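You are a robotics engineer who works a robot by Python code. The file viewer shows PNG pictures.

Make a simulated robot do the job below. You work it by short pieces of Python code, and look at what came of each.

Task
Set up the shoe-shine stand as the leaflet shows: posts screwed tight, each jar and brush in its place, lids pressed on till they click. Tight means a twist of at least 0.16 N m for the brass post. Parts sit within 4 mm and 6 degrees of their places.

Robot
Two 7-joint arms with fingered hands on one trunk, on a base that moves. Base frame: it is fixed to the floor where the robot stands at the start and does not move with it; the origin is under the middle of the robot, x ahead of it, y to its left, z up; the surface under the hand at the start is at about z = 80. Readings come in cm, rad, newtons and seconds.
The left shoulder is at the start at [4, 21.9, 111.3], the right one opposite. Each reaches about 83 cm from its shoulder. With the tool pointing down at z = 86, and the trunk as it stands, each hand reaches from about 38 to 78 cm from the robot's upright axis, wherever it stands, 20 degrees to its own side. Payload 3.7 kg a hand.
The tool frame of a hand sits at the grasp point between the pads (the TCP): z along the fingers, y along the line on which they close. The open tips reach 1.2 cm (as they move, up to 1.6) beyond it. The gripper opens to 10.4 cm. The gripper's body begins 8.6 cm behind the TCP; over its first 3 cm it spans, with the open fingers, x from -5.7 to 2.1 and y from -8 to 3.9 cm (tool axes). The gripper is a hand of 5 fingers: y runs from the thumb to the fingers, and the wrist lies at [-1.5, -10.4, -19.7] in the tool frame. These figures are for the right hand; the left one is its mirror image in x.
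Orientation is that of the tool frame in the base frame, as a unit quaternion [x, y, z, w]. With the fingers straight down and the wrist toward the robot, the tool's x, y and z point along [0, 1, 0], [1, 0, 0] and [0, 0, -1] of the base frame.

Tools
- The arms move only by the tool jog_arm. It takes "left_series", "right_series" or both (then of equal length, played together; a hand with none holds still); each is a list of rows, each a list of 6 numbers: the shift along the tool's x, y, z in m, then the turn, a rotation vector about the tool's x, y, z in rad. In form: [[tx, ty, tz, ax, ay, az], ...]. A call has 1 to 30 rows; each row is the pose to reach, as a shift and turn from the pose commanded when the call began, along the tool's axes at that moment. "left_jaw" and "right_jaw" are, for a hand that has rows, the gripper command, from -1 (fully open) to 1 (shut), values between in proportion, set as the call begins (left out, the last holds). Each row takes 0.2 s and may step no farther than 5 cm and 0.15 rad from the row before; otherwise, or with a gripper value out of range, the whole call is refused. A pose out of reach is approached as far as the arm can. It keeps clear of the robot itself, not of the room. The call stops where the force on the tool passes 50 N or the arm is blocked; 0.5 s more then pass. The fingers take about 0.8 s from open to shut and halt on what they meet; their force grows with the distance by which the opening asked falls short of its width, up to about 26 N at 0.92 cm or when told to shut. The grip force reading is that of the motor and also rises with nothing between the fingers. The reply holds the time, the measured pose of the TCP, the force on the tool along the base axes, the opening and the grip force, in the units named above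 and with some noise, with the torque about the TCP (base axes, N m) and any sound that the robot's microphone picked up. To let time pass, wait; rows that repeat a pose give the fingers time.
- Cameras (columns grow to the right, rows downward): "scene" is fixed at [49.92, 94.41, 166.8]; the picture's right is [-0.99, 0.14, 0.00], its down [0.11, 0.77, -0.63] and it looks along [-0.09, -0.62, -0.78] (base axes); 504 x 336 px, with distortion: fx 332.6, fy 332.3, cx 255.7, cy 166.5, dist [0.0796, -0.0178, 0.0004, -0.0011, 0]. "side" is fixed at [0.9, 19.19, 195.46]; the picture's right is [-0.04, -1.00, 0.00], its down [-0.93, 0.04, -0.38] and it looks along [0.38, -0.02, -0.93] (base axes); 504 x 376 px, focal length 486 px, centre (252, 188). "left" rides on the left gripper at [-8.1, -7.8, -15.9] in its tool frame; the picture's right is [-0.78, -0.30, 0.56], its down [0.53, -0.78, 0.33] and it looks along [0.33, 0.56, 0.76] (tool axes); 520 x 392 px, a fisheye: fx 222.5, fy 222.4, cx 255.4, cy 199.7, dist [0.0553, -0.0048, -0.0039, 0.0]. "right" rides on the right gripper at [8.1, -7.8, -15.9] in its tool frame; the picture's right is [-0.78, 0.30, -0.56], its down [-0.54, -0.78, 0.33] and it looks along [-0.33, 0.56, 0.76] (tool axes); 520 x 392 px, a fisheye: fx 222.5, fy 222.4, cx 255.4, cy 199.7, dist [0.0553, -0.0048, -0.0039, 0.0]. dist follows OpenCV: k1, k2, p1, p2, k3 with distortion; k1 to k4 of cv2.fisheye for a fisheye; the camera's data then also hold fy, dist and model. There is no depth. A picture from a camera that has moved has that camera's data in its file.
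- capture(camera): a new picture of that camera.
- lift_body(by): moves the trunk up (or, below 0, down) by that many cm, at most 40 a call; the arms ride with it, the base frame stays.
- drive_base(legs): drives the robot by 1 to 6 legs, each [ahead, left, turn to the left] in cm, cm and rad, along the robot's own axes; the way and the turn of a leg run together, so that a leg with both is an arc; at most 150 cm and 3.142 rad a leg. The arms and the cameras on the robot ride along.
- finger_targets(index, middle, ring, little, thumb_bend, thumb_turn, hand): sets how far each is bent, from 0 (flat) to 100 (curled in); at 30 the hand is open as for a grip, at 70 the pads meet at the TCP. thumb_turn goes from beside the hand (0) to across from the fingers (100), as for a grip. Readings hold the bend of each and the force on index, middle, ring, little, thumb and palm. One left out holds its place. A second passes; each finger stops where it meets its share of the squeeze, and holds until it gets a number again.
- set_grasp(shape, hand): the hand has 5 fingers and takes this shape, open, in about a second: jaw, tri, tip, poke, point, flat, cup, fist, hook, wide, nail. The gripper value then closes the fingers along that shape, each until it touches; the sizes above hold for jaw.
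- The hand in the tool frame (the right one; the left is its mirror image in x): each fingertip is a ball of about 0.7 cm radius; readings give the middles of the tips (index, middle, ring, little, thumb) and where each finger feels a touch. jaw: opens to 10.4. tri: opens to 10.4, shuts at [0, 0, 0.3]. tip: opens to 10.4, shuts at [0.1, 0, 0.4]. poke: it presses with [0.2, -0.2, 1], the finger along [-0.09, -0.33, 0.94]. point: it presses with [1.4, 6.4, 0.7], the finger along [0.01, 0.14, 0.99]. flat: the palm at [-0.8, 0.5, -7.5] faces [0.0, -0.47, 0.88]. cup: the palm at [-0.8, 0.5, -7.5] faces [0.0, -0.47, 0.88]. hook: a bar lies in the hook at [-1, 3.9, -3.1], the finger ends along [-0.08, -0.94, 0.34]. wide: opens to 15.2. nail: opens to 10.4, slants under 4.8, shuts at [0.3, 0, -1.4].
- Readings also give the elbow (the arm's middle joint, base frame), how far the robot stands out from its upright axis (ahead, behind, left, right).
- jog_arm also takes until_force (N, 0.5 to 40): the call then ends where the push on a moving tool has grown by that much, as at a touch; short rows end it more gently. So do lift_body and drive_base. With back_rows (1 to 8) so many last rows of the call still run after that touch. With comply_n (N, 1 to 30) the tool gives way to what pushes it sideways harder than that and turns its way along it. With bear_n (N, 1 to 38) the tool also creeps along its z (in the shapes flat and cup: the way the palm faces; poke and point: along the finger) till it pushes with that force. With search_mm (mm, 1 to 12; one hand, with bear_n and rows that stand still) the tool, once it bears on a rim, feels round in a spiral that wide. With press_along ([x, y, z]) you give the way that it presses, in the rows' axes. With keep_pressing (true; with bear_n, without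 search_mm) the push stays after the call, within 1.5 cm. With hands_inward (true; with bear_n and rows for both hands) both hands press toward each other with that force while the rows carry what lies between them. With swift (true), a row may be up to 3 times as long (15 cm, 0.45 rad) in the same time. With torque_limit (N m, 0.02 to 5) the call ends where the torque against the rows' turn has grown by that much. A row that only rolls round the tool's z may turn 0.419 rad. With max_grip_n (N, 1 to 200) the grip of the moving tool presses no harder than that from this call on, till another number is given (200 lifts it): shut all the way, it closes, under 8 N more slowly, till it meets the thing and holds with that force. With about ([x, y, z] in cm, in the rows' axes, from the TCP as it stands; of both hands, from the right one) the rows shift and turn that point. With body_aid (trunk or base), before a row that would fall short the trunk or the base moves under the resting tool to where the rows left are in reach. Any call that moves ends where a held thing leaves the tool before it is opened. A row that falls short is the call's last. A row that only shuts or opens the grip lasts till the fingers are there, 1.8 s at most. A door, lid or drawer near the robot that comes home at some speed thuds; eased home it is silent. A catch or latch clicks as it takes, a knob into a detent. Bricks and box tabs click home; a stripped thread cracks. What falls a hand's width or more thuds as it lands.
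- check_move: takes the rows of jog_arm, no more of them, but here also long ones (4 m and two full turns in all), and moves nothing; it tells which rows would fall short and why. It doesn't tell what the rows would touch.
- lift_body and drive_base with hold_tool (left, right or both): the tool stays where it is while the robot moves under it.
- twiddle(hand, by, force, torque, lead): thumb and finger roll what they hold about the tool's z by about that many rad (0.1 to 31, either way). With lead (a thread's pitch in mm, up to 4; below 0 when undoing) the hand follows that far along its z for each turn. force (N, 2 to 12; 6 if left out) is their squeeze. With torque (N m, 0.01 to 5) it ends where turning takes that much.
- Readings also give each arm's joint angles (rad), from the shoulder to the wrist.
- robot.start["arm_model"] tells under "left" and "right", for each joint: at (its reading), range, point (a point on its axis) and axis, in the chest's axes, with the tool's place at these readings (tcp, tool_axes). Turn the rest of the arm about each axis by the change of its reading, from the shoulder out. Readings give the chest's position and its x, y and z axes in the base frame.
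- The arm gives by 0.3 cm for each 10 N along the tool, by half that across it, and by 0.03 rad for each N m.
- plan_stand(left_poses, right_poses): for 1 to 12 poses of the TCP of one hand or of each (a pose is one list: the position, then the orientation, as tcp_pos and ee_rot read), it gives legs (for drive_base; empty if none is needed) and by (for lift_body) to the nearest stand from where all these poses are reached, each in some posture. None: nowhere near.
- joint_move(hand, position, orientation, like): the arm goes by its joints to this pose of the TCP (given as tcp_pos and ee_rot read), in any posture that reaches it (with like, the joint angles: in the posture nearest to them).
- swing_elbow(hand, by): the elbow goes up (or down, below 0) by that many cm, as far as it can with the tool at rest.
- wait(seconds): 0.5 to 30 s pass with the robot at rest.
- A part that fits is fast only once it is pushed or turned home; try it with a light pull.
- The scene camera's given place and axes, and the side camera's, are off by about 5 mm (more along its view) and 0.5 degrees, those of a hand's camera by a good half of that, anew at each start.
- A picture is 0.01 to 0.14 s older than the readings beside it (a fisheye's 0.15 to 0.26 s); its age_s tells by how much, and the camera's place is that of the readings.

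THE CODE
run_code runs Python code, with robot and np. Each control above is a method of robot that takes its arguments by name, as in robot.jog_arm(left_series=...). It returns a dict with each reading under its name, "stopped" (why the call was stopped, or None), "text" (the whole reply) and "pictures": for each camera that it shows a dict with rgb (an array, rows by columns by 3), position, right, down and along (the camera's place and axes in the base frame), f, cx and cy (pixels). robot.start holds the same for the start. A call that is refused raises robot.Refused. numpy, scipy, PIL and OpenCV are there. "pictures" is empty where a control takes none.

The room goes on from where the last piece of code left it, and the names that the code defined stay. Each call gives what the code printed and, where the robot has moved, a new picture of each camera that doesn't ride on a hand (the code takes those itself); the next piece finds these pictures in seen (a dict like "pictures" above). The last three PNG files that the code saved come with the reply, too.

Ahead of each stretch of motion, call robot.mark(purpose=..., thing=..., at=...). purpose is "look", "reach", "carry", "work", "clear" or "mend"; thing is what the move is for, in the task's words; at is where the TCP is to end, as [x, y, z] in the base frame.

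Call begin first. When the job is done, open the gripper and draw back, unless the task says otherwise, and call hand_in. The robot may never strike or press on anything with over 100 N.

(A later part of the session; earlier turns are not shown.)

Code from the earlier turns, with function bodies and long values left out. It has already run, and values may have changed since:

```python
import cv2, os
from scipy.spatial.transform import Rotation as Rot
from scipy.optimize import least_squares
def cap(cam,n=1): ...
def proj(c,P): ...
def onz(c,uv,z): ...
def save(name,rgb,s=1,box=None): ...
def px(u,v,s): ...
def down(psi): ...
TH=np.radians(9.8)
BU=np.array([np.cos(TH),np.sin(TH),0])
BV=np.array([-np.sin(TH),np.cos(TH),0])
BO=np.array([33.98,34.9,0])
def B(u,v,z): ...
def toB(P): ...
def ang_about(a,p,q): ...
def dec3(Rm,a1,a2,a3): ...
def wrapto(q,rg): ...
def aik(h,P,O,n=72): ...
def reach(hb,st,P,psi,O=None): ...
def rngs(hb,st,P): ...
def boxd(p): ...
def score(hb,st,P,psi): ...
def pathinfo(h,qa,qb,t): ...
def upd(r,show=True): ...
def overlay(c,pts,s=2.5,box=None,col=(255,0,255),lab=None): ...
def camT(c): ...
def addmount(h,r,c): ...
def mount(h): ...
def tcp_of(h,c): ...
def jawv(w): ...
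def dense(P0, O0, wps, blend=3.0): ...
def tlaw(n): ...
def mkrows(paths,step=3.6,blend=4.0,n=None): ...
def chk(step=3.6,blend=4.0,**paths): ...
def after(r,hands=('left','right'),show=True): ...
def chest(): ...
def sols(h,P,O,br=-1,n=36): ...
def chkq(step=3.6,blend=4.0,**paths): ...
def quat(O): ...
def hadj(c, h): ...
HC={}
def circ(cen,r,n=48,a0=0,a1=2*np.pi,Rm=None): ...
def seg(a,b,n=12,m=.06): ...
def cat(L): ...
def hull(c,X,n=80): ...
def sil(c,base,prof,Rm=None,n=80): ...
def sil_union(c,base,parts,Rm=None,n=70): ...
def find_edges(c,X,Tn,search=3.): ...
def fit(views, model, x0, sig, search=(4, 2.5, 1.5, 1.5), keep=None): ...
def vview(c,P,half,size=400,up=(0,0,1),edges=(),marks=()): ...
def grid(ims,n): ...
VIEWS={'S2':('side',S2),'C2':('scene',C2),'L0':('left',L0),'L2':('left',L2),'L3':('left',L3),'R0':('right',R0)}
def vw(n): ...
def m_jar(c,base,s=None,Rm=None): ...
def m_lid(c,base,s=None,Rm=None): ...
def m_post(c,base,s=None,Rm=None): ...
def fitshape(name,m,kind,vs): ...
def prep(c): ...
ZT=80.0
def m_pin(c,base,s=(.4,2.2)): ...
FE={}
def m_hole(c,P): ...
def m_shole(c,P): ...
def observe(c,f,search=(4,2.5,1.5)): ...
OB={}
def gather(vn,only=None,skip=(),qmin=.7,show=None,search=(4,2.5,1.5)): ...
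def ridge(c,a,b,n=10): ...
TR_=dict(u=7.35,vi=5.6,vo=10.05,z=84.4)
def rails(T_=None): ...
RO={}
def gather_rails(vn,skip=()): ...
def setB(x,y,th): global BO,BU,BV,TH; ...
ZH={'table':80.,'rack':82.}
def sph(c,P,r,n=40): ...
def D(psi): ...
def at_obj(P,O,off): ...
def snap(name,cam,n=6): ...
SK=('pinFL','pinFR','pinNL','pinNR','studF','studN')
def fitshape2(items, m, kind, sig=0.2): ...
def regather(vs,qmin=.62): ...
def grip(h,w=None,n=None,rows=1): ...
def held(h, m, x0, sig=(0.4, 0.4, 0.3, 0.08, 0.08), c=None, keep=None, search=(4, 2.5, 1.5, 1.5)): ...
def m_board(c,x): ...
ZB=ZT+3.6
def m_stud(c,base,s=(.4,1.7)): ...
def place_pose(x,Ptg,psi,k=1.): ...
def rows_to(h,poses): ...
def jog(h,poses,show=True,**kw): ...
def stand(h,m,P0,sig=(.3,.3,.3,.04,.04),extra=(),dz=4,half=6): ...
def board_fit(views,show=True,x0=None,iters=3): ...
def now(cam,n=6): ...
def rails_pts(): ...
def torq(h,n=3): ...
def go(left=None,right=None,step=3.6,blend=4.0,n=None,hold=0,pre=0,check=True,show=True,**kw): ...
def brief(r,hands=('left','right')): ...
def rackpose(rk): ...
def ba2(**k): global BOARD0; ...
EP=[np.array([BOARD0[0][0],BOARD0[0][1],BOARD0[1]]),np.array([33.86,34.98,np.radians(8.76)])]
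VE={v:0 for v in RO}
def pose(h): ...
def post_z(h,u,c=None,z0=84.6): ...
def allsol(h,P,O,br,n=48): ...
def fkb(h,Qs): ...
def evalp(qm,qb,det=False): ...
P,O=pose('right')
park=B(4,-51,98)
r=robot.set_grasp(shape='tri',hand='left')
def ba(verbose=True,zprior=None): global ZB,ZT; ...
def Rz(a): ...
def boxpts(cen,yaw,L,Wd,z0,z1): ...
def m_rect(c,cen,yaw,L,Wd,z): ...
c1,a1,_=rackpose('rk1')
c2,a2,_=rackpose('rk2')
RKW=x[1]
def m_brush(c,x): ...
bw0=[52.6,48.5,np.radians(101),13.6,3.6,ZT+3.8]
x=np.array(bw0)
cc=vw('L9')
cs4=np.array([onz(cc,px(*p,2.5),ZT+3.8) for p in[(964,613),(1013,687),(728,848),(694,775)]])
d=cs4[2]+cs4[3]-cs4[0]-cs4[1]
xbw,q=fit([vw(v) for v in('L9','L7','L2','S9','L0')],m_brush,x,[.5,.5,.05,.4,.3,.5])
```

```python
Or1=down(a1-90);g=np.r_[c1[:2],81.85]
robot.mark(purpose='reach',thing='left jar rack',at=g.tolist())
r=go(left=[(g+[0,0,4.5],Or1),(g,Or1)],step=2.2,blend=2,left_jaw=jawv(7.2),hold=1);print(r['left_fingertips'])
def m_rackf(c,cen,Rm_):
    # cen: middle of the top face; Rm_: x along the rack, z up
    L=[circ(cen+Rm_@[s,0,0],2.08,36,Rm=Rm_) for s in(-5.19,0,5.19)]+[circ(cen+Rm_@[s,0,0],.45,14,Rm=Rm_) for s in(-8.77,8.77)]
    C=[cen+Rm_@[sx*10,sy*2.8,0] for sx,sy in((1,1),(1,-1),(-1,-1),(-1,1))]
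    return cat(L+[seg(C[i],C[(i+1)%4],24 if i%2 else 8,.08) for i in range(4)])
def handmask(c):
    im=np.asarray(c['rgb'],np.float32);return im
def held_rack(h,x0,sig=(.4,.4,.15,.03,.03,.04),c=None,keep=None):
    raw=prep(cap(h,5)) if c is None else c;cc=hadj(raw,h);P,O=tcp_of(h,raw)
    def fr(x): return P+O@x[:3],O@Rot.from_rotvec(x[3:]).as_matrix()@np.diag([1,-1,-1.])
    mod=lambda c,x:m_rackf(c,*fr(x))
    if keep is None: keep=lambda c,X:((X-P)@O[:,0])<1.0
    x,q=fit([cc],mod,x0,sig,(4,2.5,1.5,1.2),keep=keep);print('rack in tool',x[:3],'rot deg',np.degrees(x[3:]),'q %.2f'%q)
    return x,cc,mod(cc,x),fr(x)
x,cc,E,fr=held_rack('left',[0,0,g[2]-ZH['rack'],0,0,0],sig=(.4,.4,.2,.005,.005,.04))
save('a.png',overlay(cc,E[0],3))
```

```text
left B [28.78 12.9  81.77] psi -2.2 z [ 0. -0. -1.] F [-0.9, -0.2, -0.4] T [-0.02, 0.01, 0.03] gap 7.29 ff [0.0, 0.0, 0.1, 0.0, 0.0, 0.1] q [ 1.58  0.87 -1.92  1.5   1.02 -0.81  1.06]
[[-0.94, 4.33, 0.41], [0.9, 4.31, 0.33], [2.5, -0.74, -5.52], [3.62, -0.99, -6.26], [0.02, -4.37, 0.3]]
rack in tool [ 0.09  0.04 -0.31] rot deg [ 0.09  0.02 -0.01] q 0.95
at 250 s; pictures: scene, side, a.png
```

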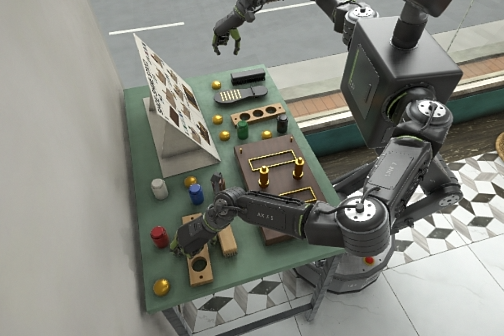

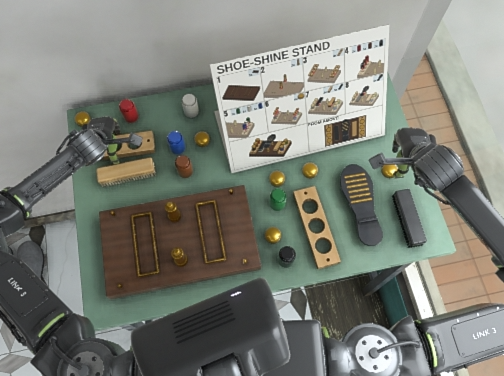

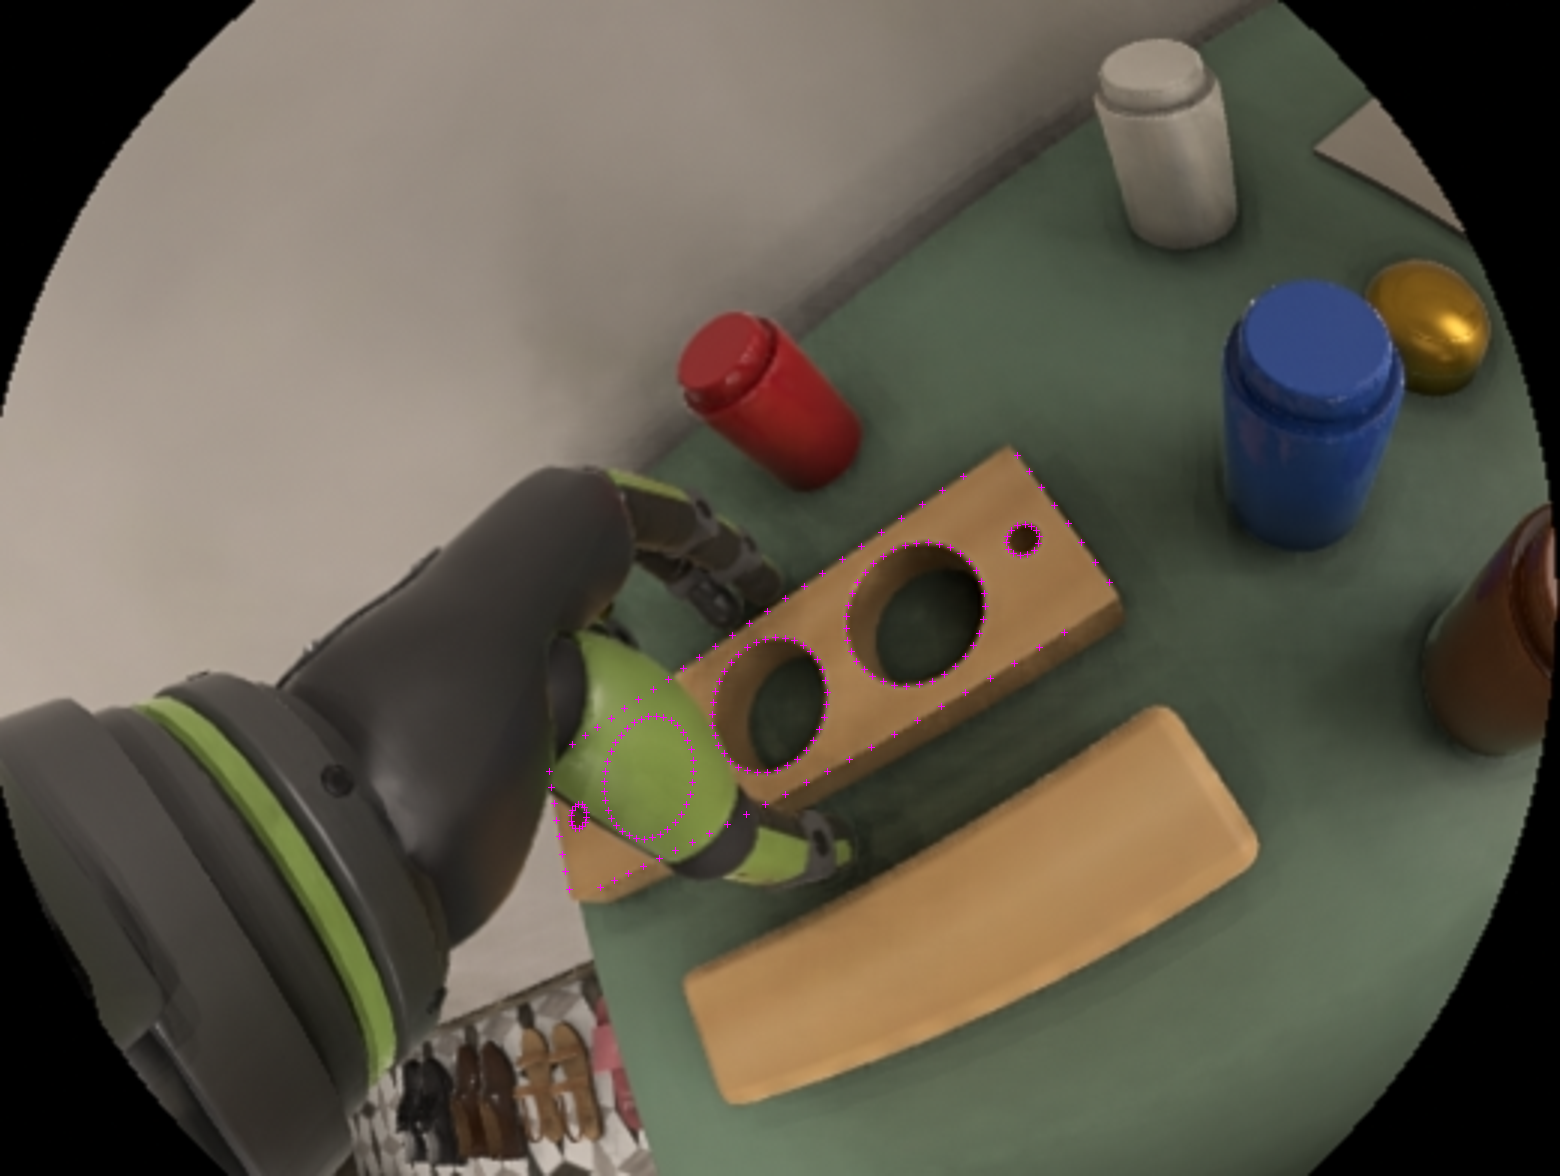

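```python
snap('L10','left');gather('L10',only=['red','white','blue','rk1_0','rk1_1'],qmin=.7)
r=grip('left',n=22)
x,cc,E,fr=held_rack('left',x,sig=(.2,.2,.1,.02,.02,.04));xh=x.copy()
for i in range(5): FE['rk1_%d'%i]['gone']=True
def rack_pose(xh,cen,psi,k=1.):
    O=D(psi)@Rot.from_rotvec(-k*xh[3:]).as_matrix();return np.asarray(cen)-O@xh[:3],O
hov,Oh=rack_pose(xh,B(0,14.38,ZB+2.0+.9+1.85),-90)
P,O=pose('left')
robot.mark(purpose='carry',thing='left jar rack to its pins',at=hov.tolist())
r=go(left=[(P+[0,0,7.5],O),(B(14,15.5,91),D(-50)),(hov+[0,0,1.8],Oh),(hov,Oh)],step=3.2,blend=3.5,hold=2)
Ln=now('left');board_fit([Ln])
x,cc,E,fr=held_rack('left',xh,sig=(.3,.3,.15,.03,.03,.04))
def rack_report(fr,v):
    for s in(-8.77,8.77): print('  hole at bottom',toB(fr[0]+fr[1]@[s,0,-1.85]))
rack_report(fr,14.38)
pins=lambda c,v:cat([m_pin(c,B(s,v,ZB),(.4,2.0)) for s in(-8.77,8.77)])
save('a.png',overlay(cc,np.vstack([E[0],rails_pts(),pins(cc,14.38)[0],pins(cc,-14.38)[0]]),3))
```

```text
L10  red(1.1,1.1) white(0.7,1.8) blue(-0.1,2.3) rk1_0(0.8,1.4)
 + left_mean force [0.02, -0.13, -0.02]
 + left_touch [[-0.76, 2.84, 0.43], [0.92, 2.8, 0.38], None, None, [0.01, -2.81, 0.28]]
left B [28.77 12.89 81.77] psi -2.1 z [ 0.  0. -1.] F [-1.2, 0.0, 1.2] T [-0.01, 0.0, -0.02] gap 5.06 ff [6.4, 7.0, 0.1, 0.1, 13.6, 0.1] q [ 1.58  0.87 -1.92  1.5   1.02 -0.82  1.06]
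 tips [[-0.78, 3.2, 0.4], [0.94, 3.18, 0.36], [2.47, -0.66, -5.67], [3.52, -0.86, -6.35], [-0.01, -3.33, 0.28]] grip 22.3
rack in tool [ 0.13 -0.14 -0.34] rot deg [ 0.34 -0.14  0.21] q 0.97
 + left_mean force [0.05, -0.05, -1.11]
 + left_touch [[-0.9, 2.73, 0.4], [0.95, 2.77, 0.36], None, None, [-0.03, -2.83, 0.29]]
left B [-0.08 14.13 88.54] psi -89.8 z [ 0.01 -0.   -1.  ] F [0.0, 0.9, -0.8] T [-0.04, -0.01, -0.03] gap 4.61 ff [9.9, 11.3, 0.0, 0.1, 21.3, 0.1] q [ 1.63  1.54 -1.75  2.19  2.01 -1.03 -0.93]
board [34.08 34.99] 9.03 deg n 35 med res 0.11
rack in tool [ 0.15 -0.   -0.37] rot deg [ 0.46 -0.75 -0.35] q 0.97
  hole at bottom [-8.79 14.07 87.21]
  hole at bottom [ 8.75 14.2  87.07]
at 257 s; pictures: scene, side, a.png
```

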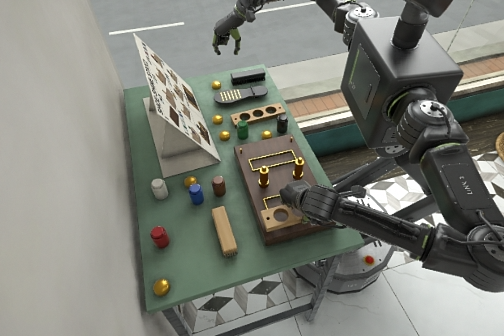

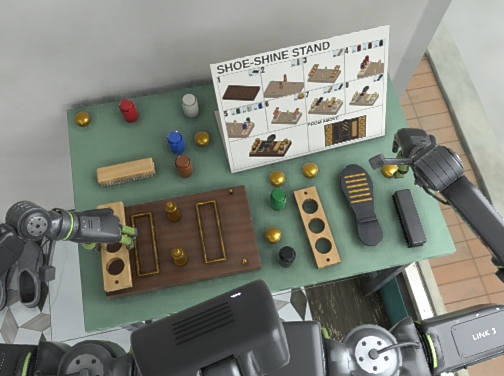

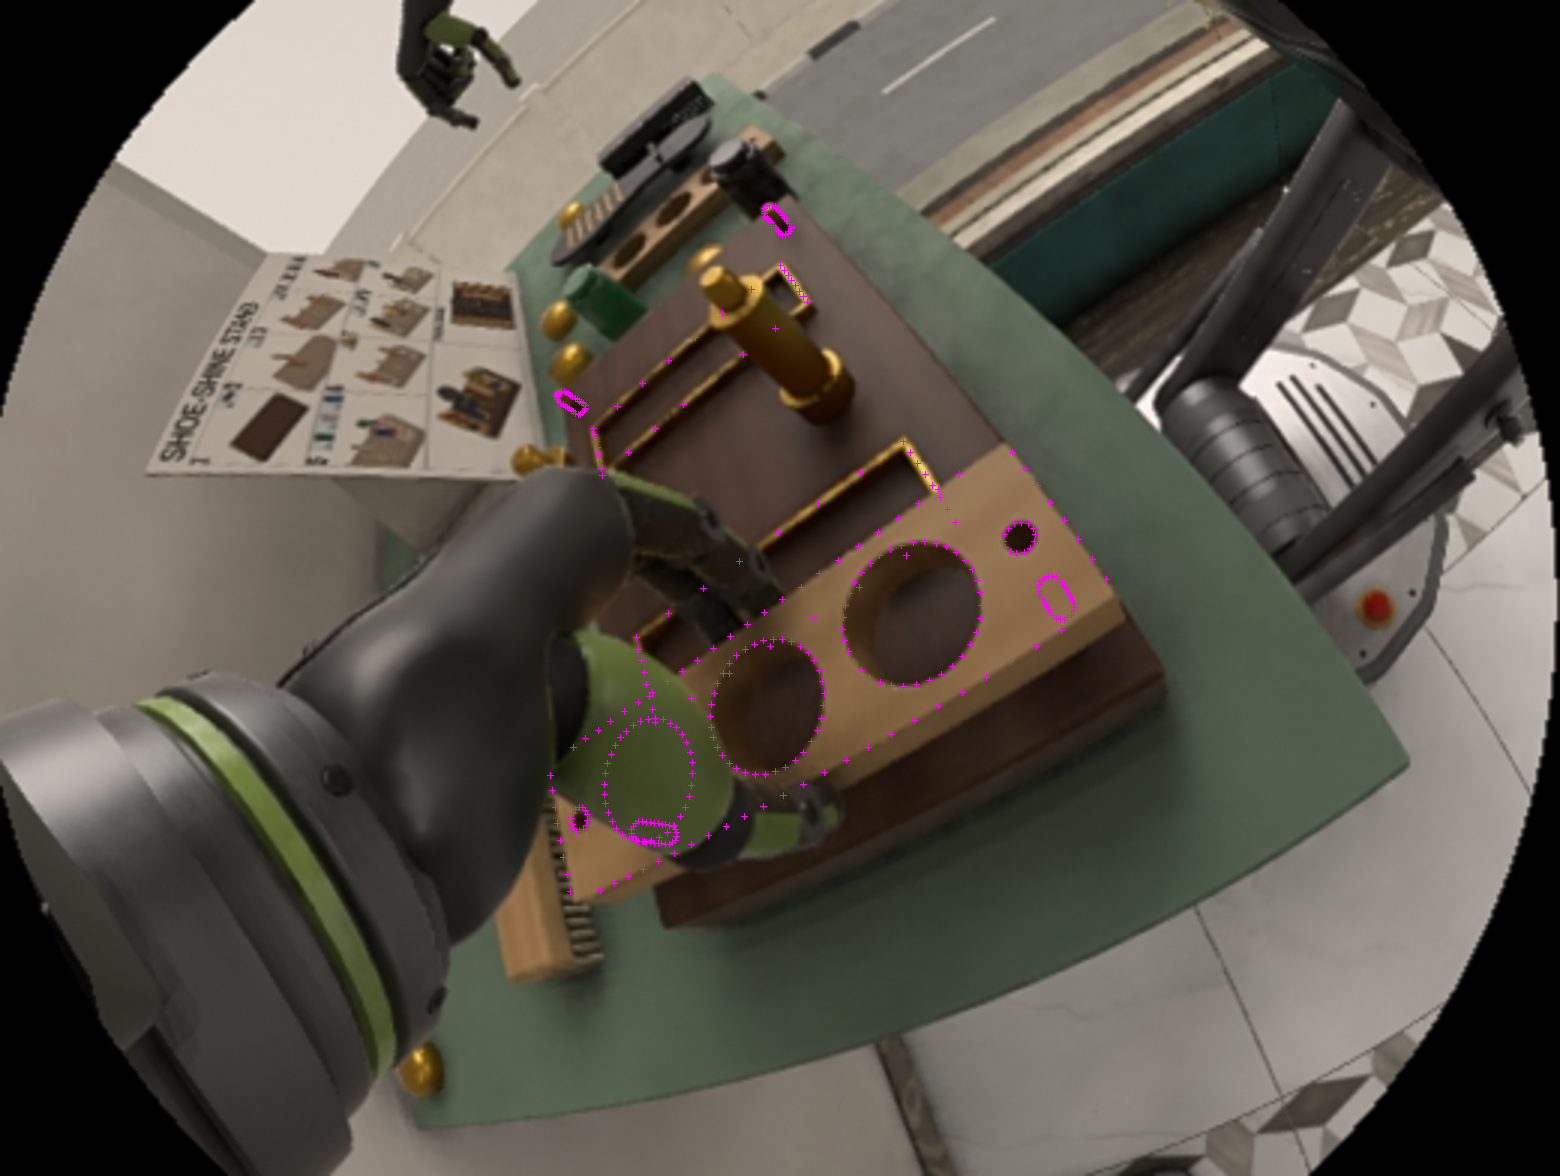

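```python
def rack_world(views,cen,Rm_,sig=(.4,.4,.1,.02,.02,.03),keep=None):
    fr=lambda x:(cen+x[:3],Rot.from_rotvec(x[3:]).as_matrix()@Rm_)
    x,q=fit(views,lambda c,x:m_rackf(c,*fr(x)),np.zeros(6),sig,(2.5,1.5,1.2),keep=keep);print('shift',x[:3],np.degrees(x[3:]),'q %.2f'%q);return fr(x)
bL=np.array([BO[0],BO[1],TH]);frL=fr
Sn,Cn=now('side',8),now('scene',8);board_fit([Sn,Cn])
f2=rack_world([Sn,Cn],*frL);rack_report(f2,0)
f3=rack_world([Sn],*frL);rack_report(f3,0)
save('a.png',np.hstack([vview(c,f2[0],12,800,edges=[m_rackf(c,*f2),pins(c,14.4)]) for c in(Sn,Cn)]))
setB(*bL)
# pins from the earlier views (first board pose)
cur=bL.copy();ims=[]
for v in('L5','L4','L3','L0','L2','R8'):
    setB(*EP[VE[v]]);c=vw(v);board_fit([c],show=False) if v!='L4' else None
    for u_,v_ in((8.77,14.4),(-8.77,14.4),(8.77,-14.4),(-8.77,-14.4)):
        P0=B(u_,v_,ZB);uv=proj(c,P0)[0]
        if not(10<uv[0]<510 and 10<uv[1]<382 and np.hypot(uv[0]-260,uv[1]-196)<245): continue
        ims.append(vview(c,P0+[0,0,1],1.6,200,edges=[m_pin(c,P0,(.4,2.0))]));cv2.putText(ims[-1],'%s %d %d'%(v,u_,v_),(2,12),0,.45,(255,255,255),1)
setB(*cur);save('b.png',grid(ims,8))
```

```text
board [33.95 34.91] 8.90 deg n 92 med res 0.06
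shift [-0.05 -0.05 -0.02] [-0.11 -0.06 -0.43] q 0.62
  hole at bottom [-8.73 14.12 87.18]
  hole at bottom [ 8.81 14.17 87.06]
shift [-0.05 -0.04 -0.01] [-0.42  0.33 -0.05] q 0.65
  hole at bottom [-8.74 14.07 87.26]
  hole at bottom [ 8.79 14.23 87.  ]
at 257 s; pictures: a.png, b.png
```

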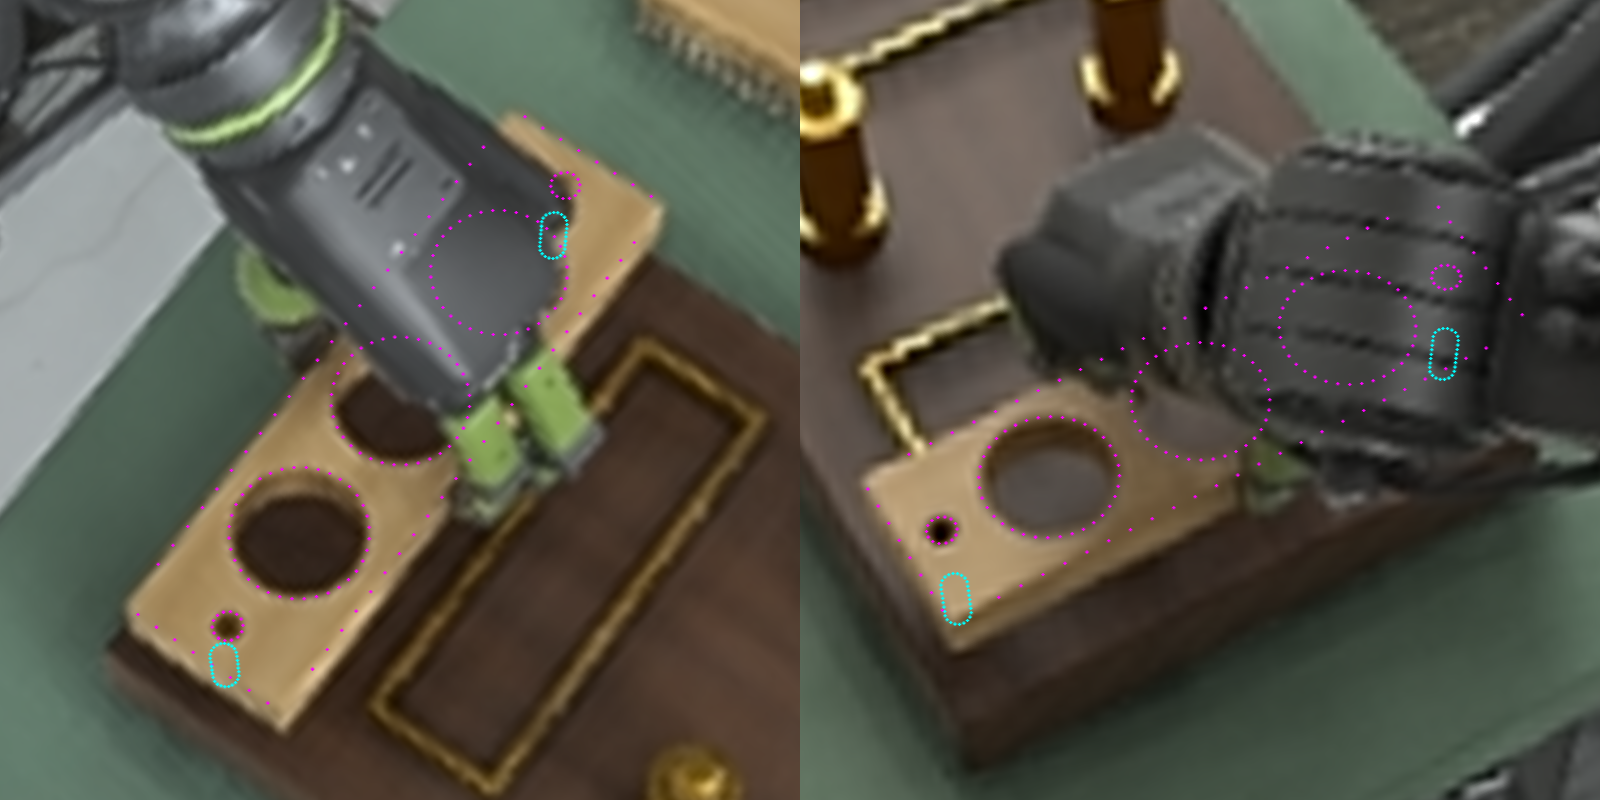

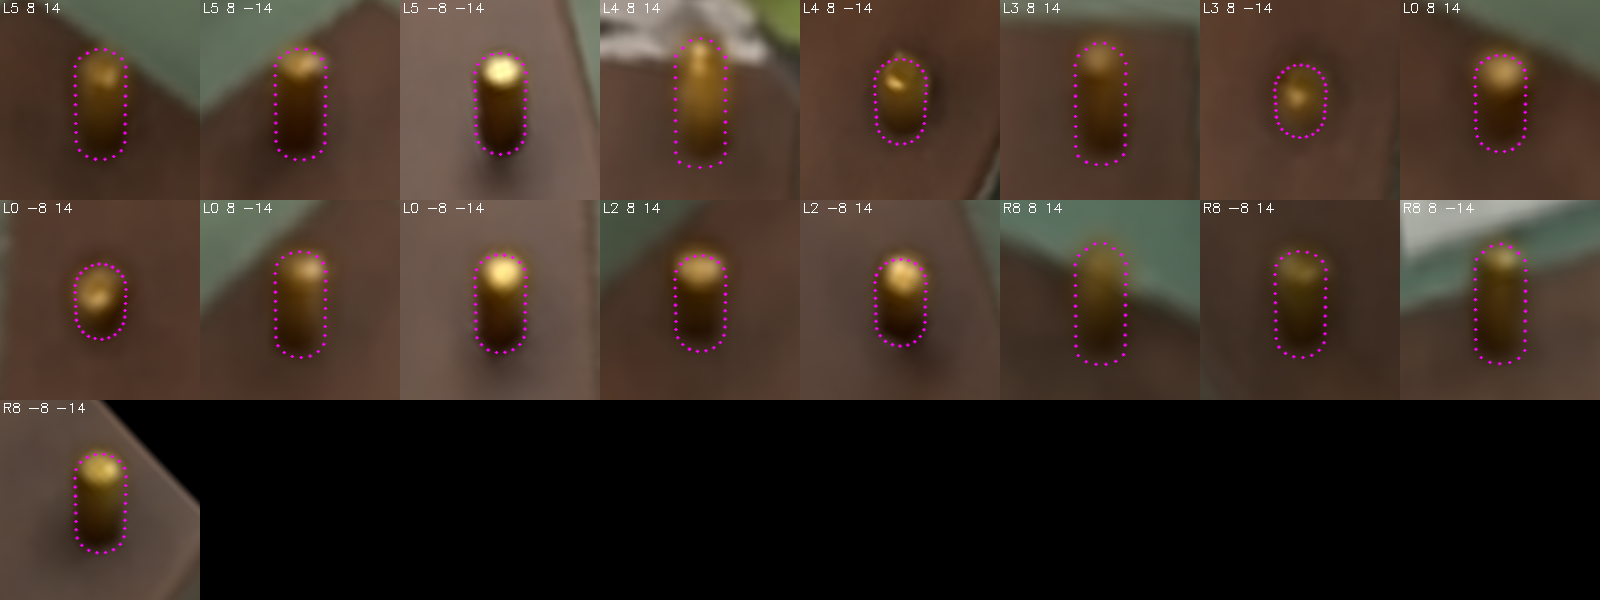

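```python
def rel(h,dP=(0,0,0),dR=(0,0,0),about=None):
    # a world-frame shift and turn as a row of the tool
    P,O=pose(h);Rw=Rot.from_rotvec(dR).as_matrix();c=P if about is None else np.asarray(about)
    Pn=c+Rw@(P-c)+np.asarray(dP,float);return np.r_[O.T@(Pn-P)/100,O.T@np.asarray(dR,float)]
def run(h,rows,show=True,**kw):
    r=robot.jog_arm(**{h+'_series':[list(map(float,x)) for x in rows]},**kw);return after(r,(h,),show)
row=rel('left',0.255*BV-0.01*BU+[0,0,-.6],np.array([0,0,np.radians(-.36)])-np.radians(.4)*BV)
robot.mark(purpose='carry',thing='left jar rack onto its pins',at=(pose('left')[0]-[0,0,3]).tolist())
r=run('left',[row*.6,row,row,row])
Ln=now('left');board_fit([Ln]);x,cc,E,fr=held_rack('left',x,sig=(.2,.2,.1,.02,.02,.03));rack_report(fr,0)
Sn,Cn=now('side',8),now('scene',8);board_fit([Sn,Cn]);f2=rack_world([Sn,Cn],*fr);rack_report(f2,0)
```

```text
+ left_mean force [-0.28, -0.5, -0.87]
 + left_touch [[-0.87, 2.86, 0.39], [0.86, 2.79, 0.37], None, None, [-0.02, -2.8, 0.24]]
left B [-0.19 14.32 87.96] psi -90.1 z [ 0.01 -0.   -1.  ] F [0.0, 0.4, -0.7] T [0.01, -0.01, -0.02] gap 4.55 ff [10.5, 11.8, 0.0, 0.1, 22.3, 0.1] q [ 1.61  1.54 -1.76  2.19  2.   -1.01 -0.95]
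board [33.8  35.04] 8.92 deg n 35 med res 0.08
rack in tool [ 0.11  0.02 -0.38] rot deg [ 0.75 -0.83 -0.29] q 0.95
  hole at bottom [-8.71 14.28 86.56]
  hole at bottom [ 8.83 14.37 86.52]
board [33.95 34.91] 8.90 deg n 97 med res 0.06
shift [ 0.14 -0.04  0.06] [-0.03 -0.   -0.08] q 0.62
  hole at bottom [-8.71 14.37 86.62]
  hole at bottom [ 8.83 14.45 86.58]
at 258 s; pictures: scene, side
```

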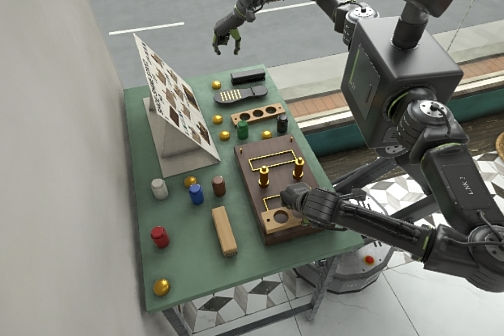

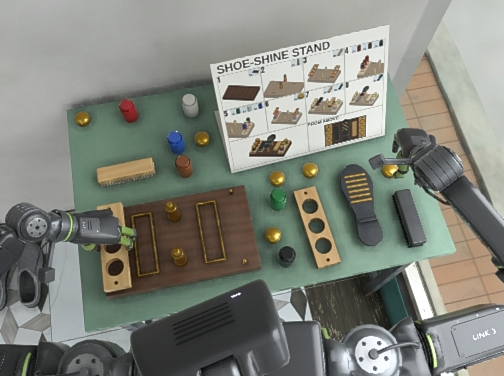

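```python
row=rel('left',0.03*BV-0.05*BU,np.array([0,0,np.radians(-.2)]))
robot.mark(purpose='carry',thing='left jar rack onto its pins',at=(pose('left')[0]-[0,0,2.4]).tolist())
r=run('left',[row]*12,bear_n=4)
Ln=now('left');board_fit([Ln]);x,cc,E,fr=held_rack('left',x,sig=(.2,.2,.15,.03,.05,.03));rack_report(fr,0)
save('a.png',overlay(cc,np.vstack([E[0],rails_pts()]),2.5))
```

```text
+ left_mean force [0.1, -0.09, -1.06]
 + left_touch [[-0.95, 2.85, 0.43], [0.81, 2.85, 0.39], None, None, [-0.17, -2.85, 0.33]]
left B [-0.07 14.55 86.24] psi -90.4 z [ 0.01 -0.01 -1.  ] F [-0.1, -0.7, -0.4] T [0.03, -0.03, 0.0] gap 4.55 ff [10.7, 11.7, 0.0, 0.0, 22.2, 0.0] q [ 1.57  1.53 -1.78  2.17  1.99 -0.97 -0.99]
board [33.81 35.08] 8.90 deg n 37 med res 0.10
rack in tool [ 0.1   0.01 -0.4 ] rot deg [ 1.2  -1.09 -0.23] q 0.94
  hole at bottom [-8.73 14.32 84.9 ]
  hole at bottom [ 8.81 14.24 84.77]
at 260 s; pictures: scene, side, a.png
```

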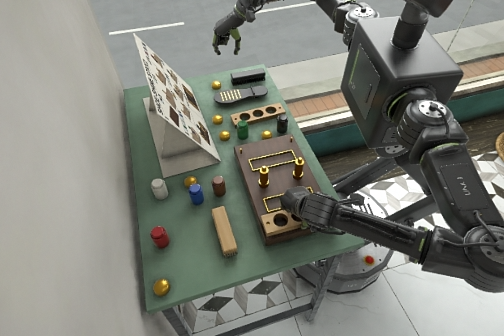

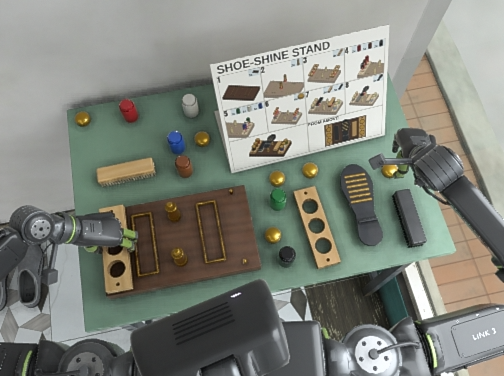

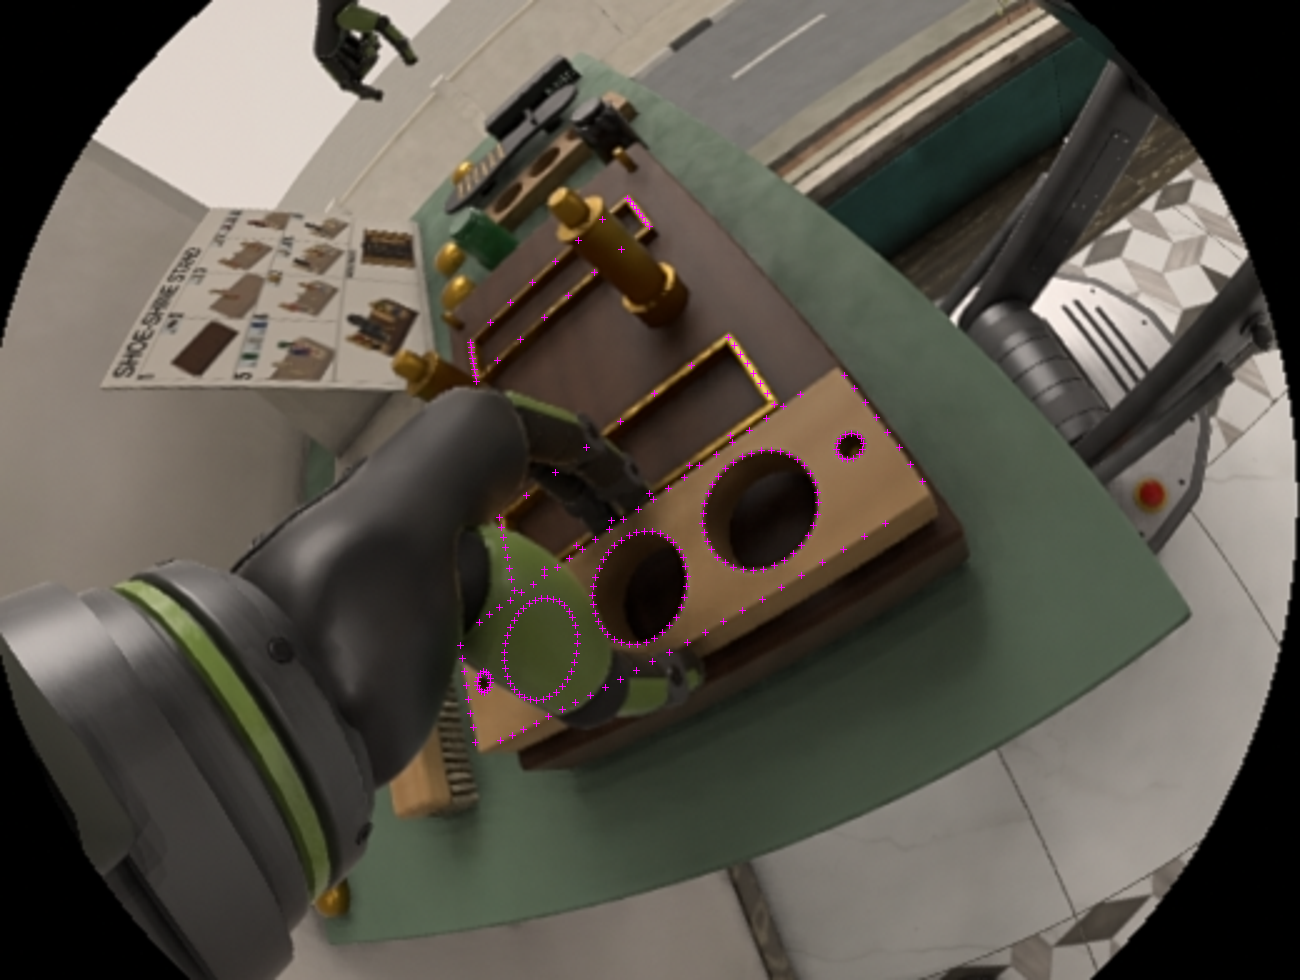

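```python
robot.mark(purpose='work',thing='left jar rack: press home',at=(pose('left')[0]-[0,0,.7]).tolist())
r=run('left',[[0]*6]*7,bear_n=10)
Ln=now('left');board_fit([Ln]);x,cc,E,fr=held_rack('left',x,sig=(.2,.2,.15,.03,.05,.03));rack_report(fr,0);print(r['left_fingertips'])
save('a.png',overlay(cc,np.vstack([E[0],rails_pts()]),2.5))
```

```text
+ left_mean force [0.46, 0.36, 6.24]
 + left_touch [[-0.83, 2.67, 0.38], [0.81, 2.73, 0.4], None, None, [0.0, -2.85, 0.29]]
left B [ 0.02 14.14 85.67] psi -90.4 z [ 0.02 -0.   -1.  ] F [1.0, 0.7, 9.2] T [0.05, 0.01, 0.03] gap 4.57 ff [10.4, 12.0, 0.0, 0.0, 23.1, 0.0] q [ 1.56  1.53 -1.78  2.17  1.98 -0.95 -1.  ]
board [33.88 34.86] 8.93 deg n 31 med res 0.09
rack in tool [ 0.1  -0.02 -0.46] rot deg [ 1.   -1.1  -0.08] q 0.93
  hole at bottom [-8.74 14.51 84.41]
  hole at bottom [ 8.8  14.39 84.37]
[[-0.89, 3.18, 0.36], [0.78, 3.21, 0.42], [2.44, -0.4, -6.6], [3.73, -0.54, -7.2], [0.01, -3.32, 0.33]]
at 262 s; pictures: scene, side, a.png
```

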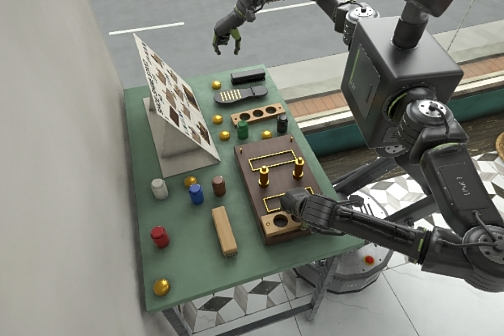

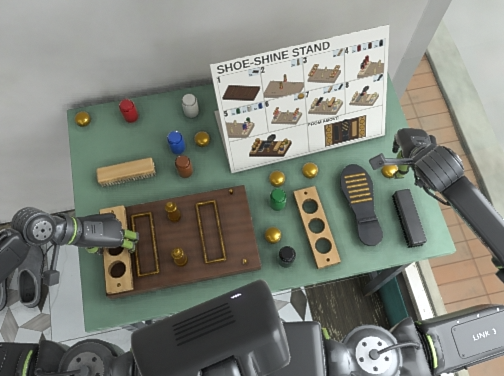

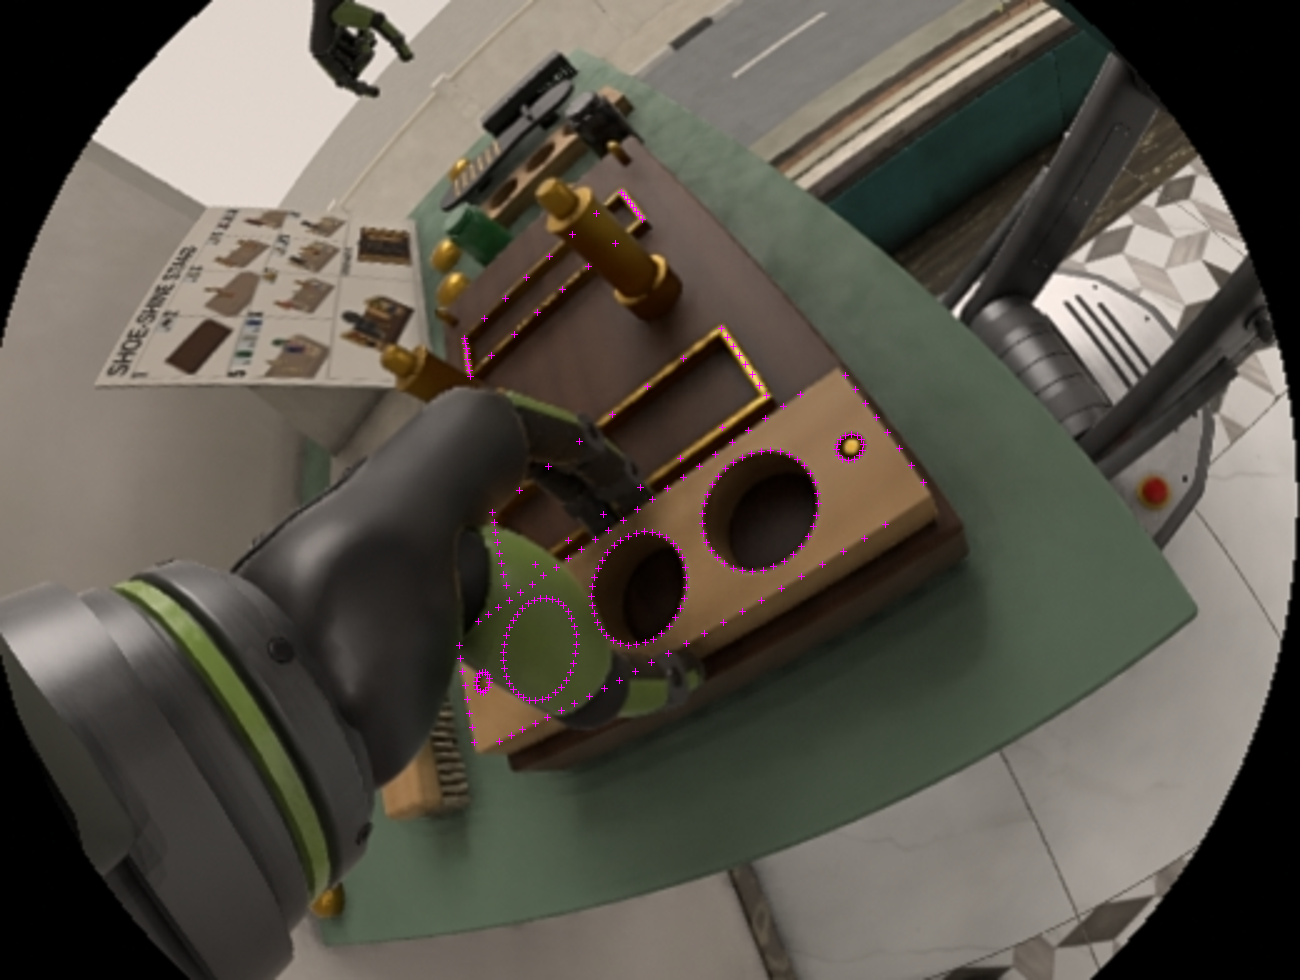

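```python
setB(*EP[-1]);c2,a2,_=rackpose('rk2');Or2=down(a2-90)
P,O=pose('left');hov2=np.r_[c2[:2],89.5]
path=[(P+[0,0,8],O),(B(-1,6,97),D(-88)),(B(-2,-22,97),D(-86)),(hov2+[0,0,3],Or2),(hov2,Or2)]
g=np.r_[c2[:2],81.85]
print(chkq(left=path+[(g,Or2)]))
robot.mark(purpose='reach',thing='right jar rack',at=g.tolist())
r=go(left=path,pre=1,blend=3.5,left_jaw=jawv(6.2),hold=2);print(r['left_elbow'])
snap('L11','left');gather('L11',skip=SK,qmin=.7)
save('a.png',VIEWS['L11'][1]['rgb'],2.5)
```

```text
every row is in reach
 + left_mean force [0.15, -0.11, 0.25]
left B [ -2.6  -33.23  89.07] psi -85.9 z [-0.01  0.   -1.  ] F [-0.1, 0.0, -0.8] T [0.0, 0.01, -0.02] gap 6.15 ff [0.0, 0.0, 0.0, 0.0, 0.0, 0.0] q [ 1.65 -0.02 -1.74  1.63  1.41 -0.79  0.41]
[35.59, 41.3, 113.95]
L11  green(0.8,-0.5) black(1.0,-0.8) lid5(0.1,1.0) rk2_0(1.0,-1.1) rk2_1(0.9,-1.0) rk2_2(0.7,-1.0)
at 268 s; pictures: scene, side, a.png
```

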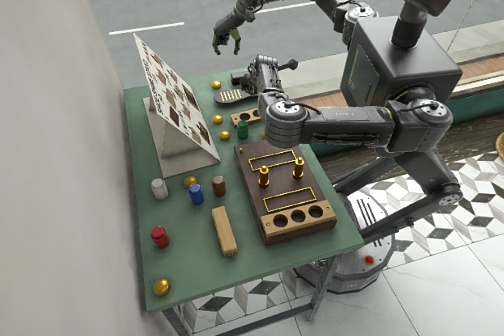

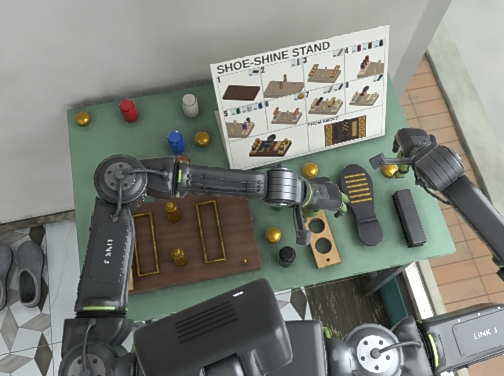

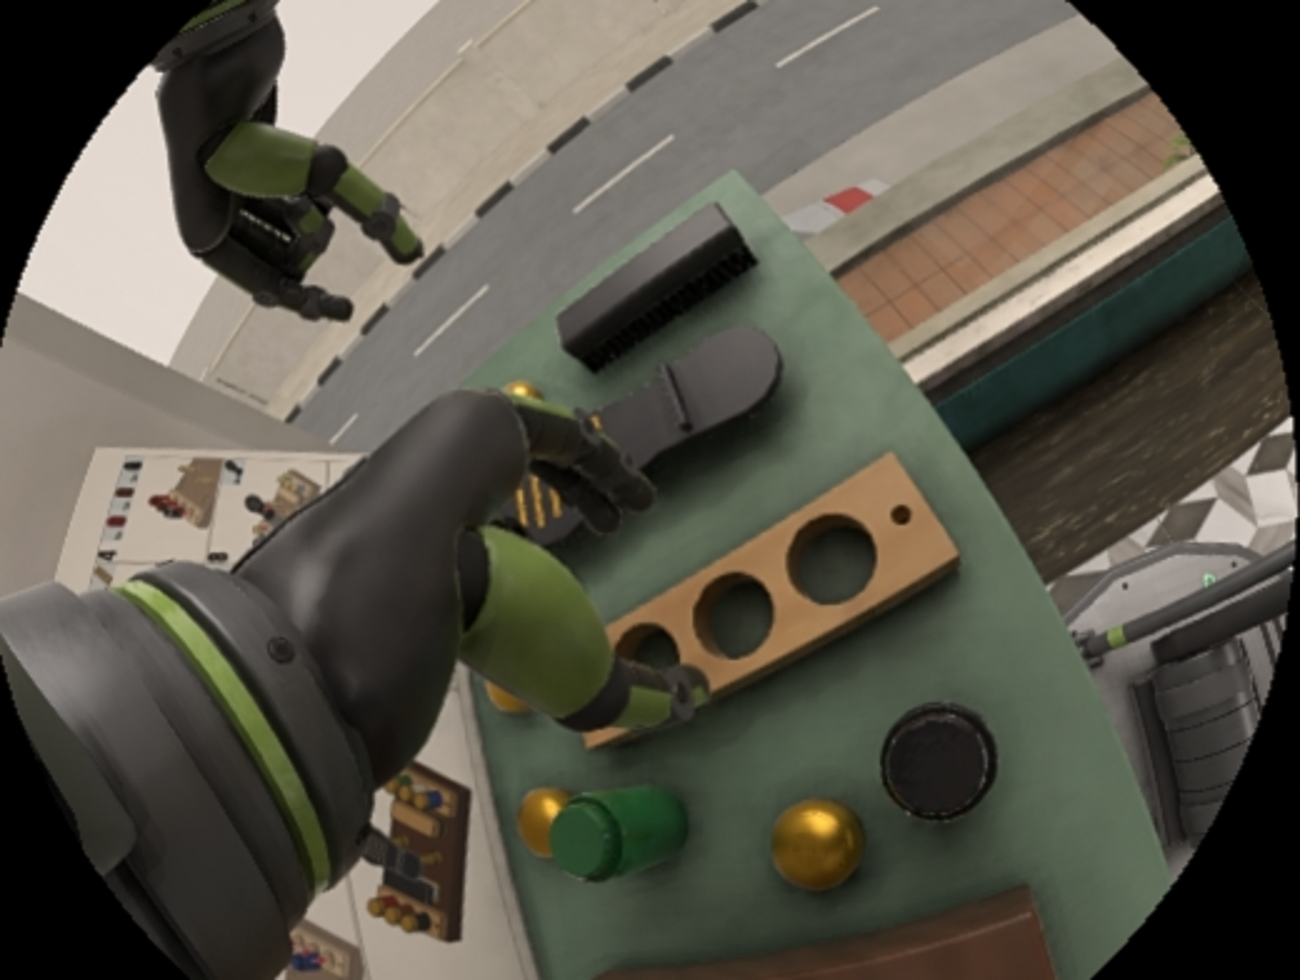

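```python
P,O=pose('left')
x,cc,E,fr=held_rack('left',np.r_[O.T@(c2-P),0,0,0],sig=(.3,.3,.1,.003,.003,.03),c=VIEWS['L11'][1])
gx=P+O@x[:3];g=np.r_[gx[:2],gx[2]-.35];print(g,c2)
r=go(left=[(g,Or2)],step=2.2,left_jaw=jawv(7.2))
r=grip('left',n=22)
x,cc,E,fr=held_rack('left',[0,0,-.35,0,0,0],sig=(.3,.3,.2,.02,.02,.04));xh=x.copy()
for i in range(5): FE['rk2_%d'%i]['gone']=True
hov,Oh=rack_pose(xh,B(0,-14.4,86.3+.5+2.0),-90)
P,O=pose('left');path=[(P+[0,0,9],O),(hov+[0,0,3.0],Oh),(hov,Oh)]
print(chkq(left=path));save('a.png',overlay(cc,E[0],2.5))
```

```text
rack in tool [-0.27 -0.02  6.8 ] rot deg [0.01 0.01 0.25] q 0.94
[36.21  1.63 81.93] [36.33  1.69 82.3 ]
left B [ -2.95 -33.13  81.93] psi -85.9 z [-0. -0. -1.] F [-0.7, 0.2, -0.1] T [0.0, 0.0, 0.01] gap 7.05 ff [0.1, 0.0, 0.0, 0.0, 0.1, 0.0] q [ 1.44 -0.02 -1.76  1.6   1.18 -0.77  0.43]
 + left_mean force [0.12, 0.06, 0.06]
 + left_touch [[-0.91, 2.82, 0.35], [0.9, 2.77, 0.4], None, None, [-0.06, -2.79, 0.35]]
left B [ -2.91 -33.09  81.89] psi -85.9 z [-0. -0. -1.] F [0.1, -0.1, 0.5] T [-0.01, -0.02, 0.02] gap 4.76 ff [10.8, 9.9, 0.0, 0.0, 20.6, 0.0] q [ 1.45 -0.02 -1.76  1.6   1.18 -0.77  0.43]
 tips [[-0.91, 3.2, 0.35], [0.88, 3.24, 0.36], [2.47, -0.65, -5.94], [3.53, -0.68, -6.58], [0.04, -3.29, 0.23]] grip 22.1
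rack in tool [ 0.1   0.03 -0.33] rot deg [0.64 0.21 0.19] q 0.93
every row is in reach
at 271 s; pictures: scene, side, a.png
```

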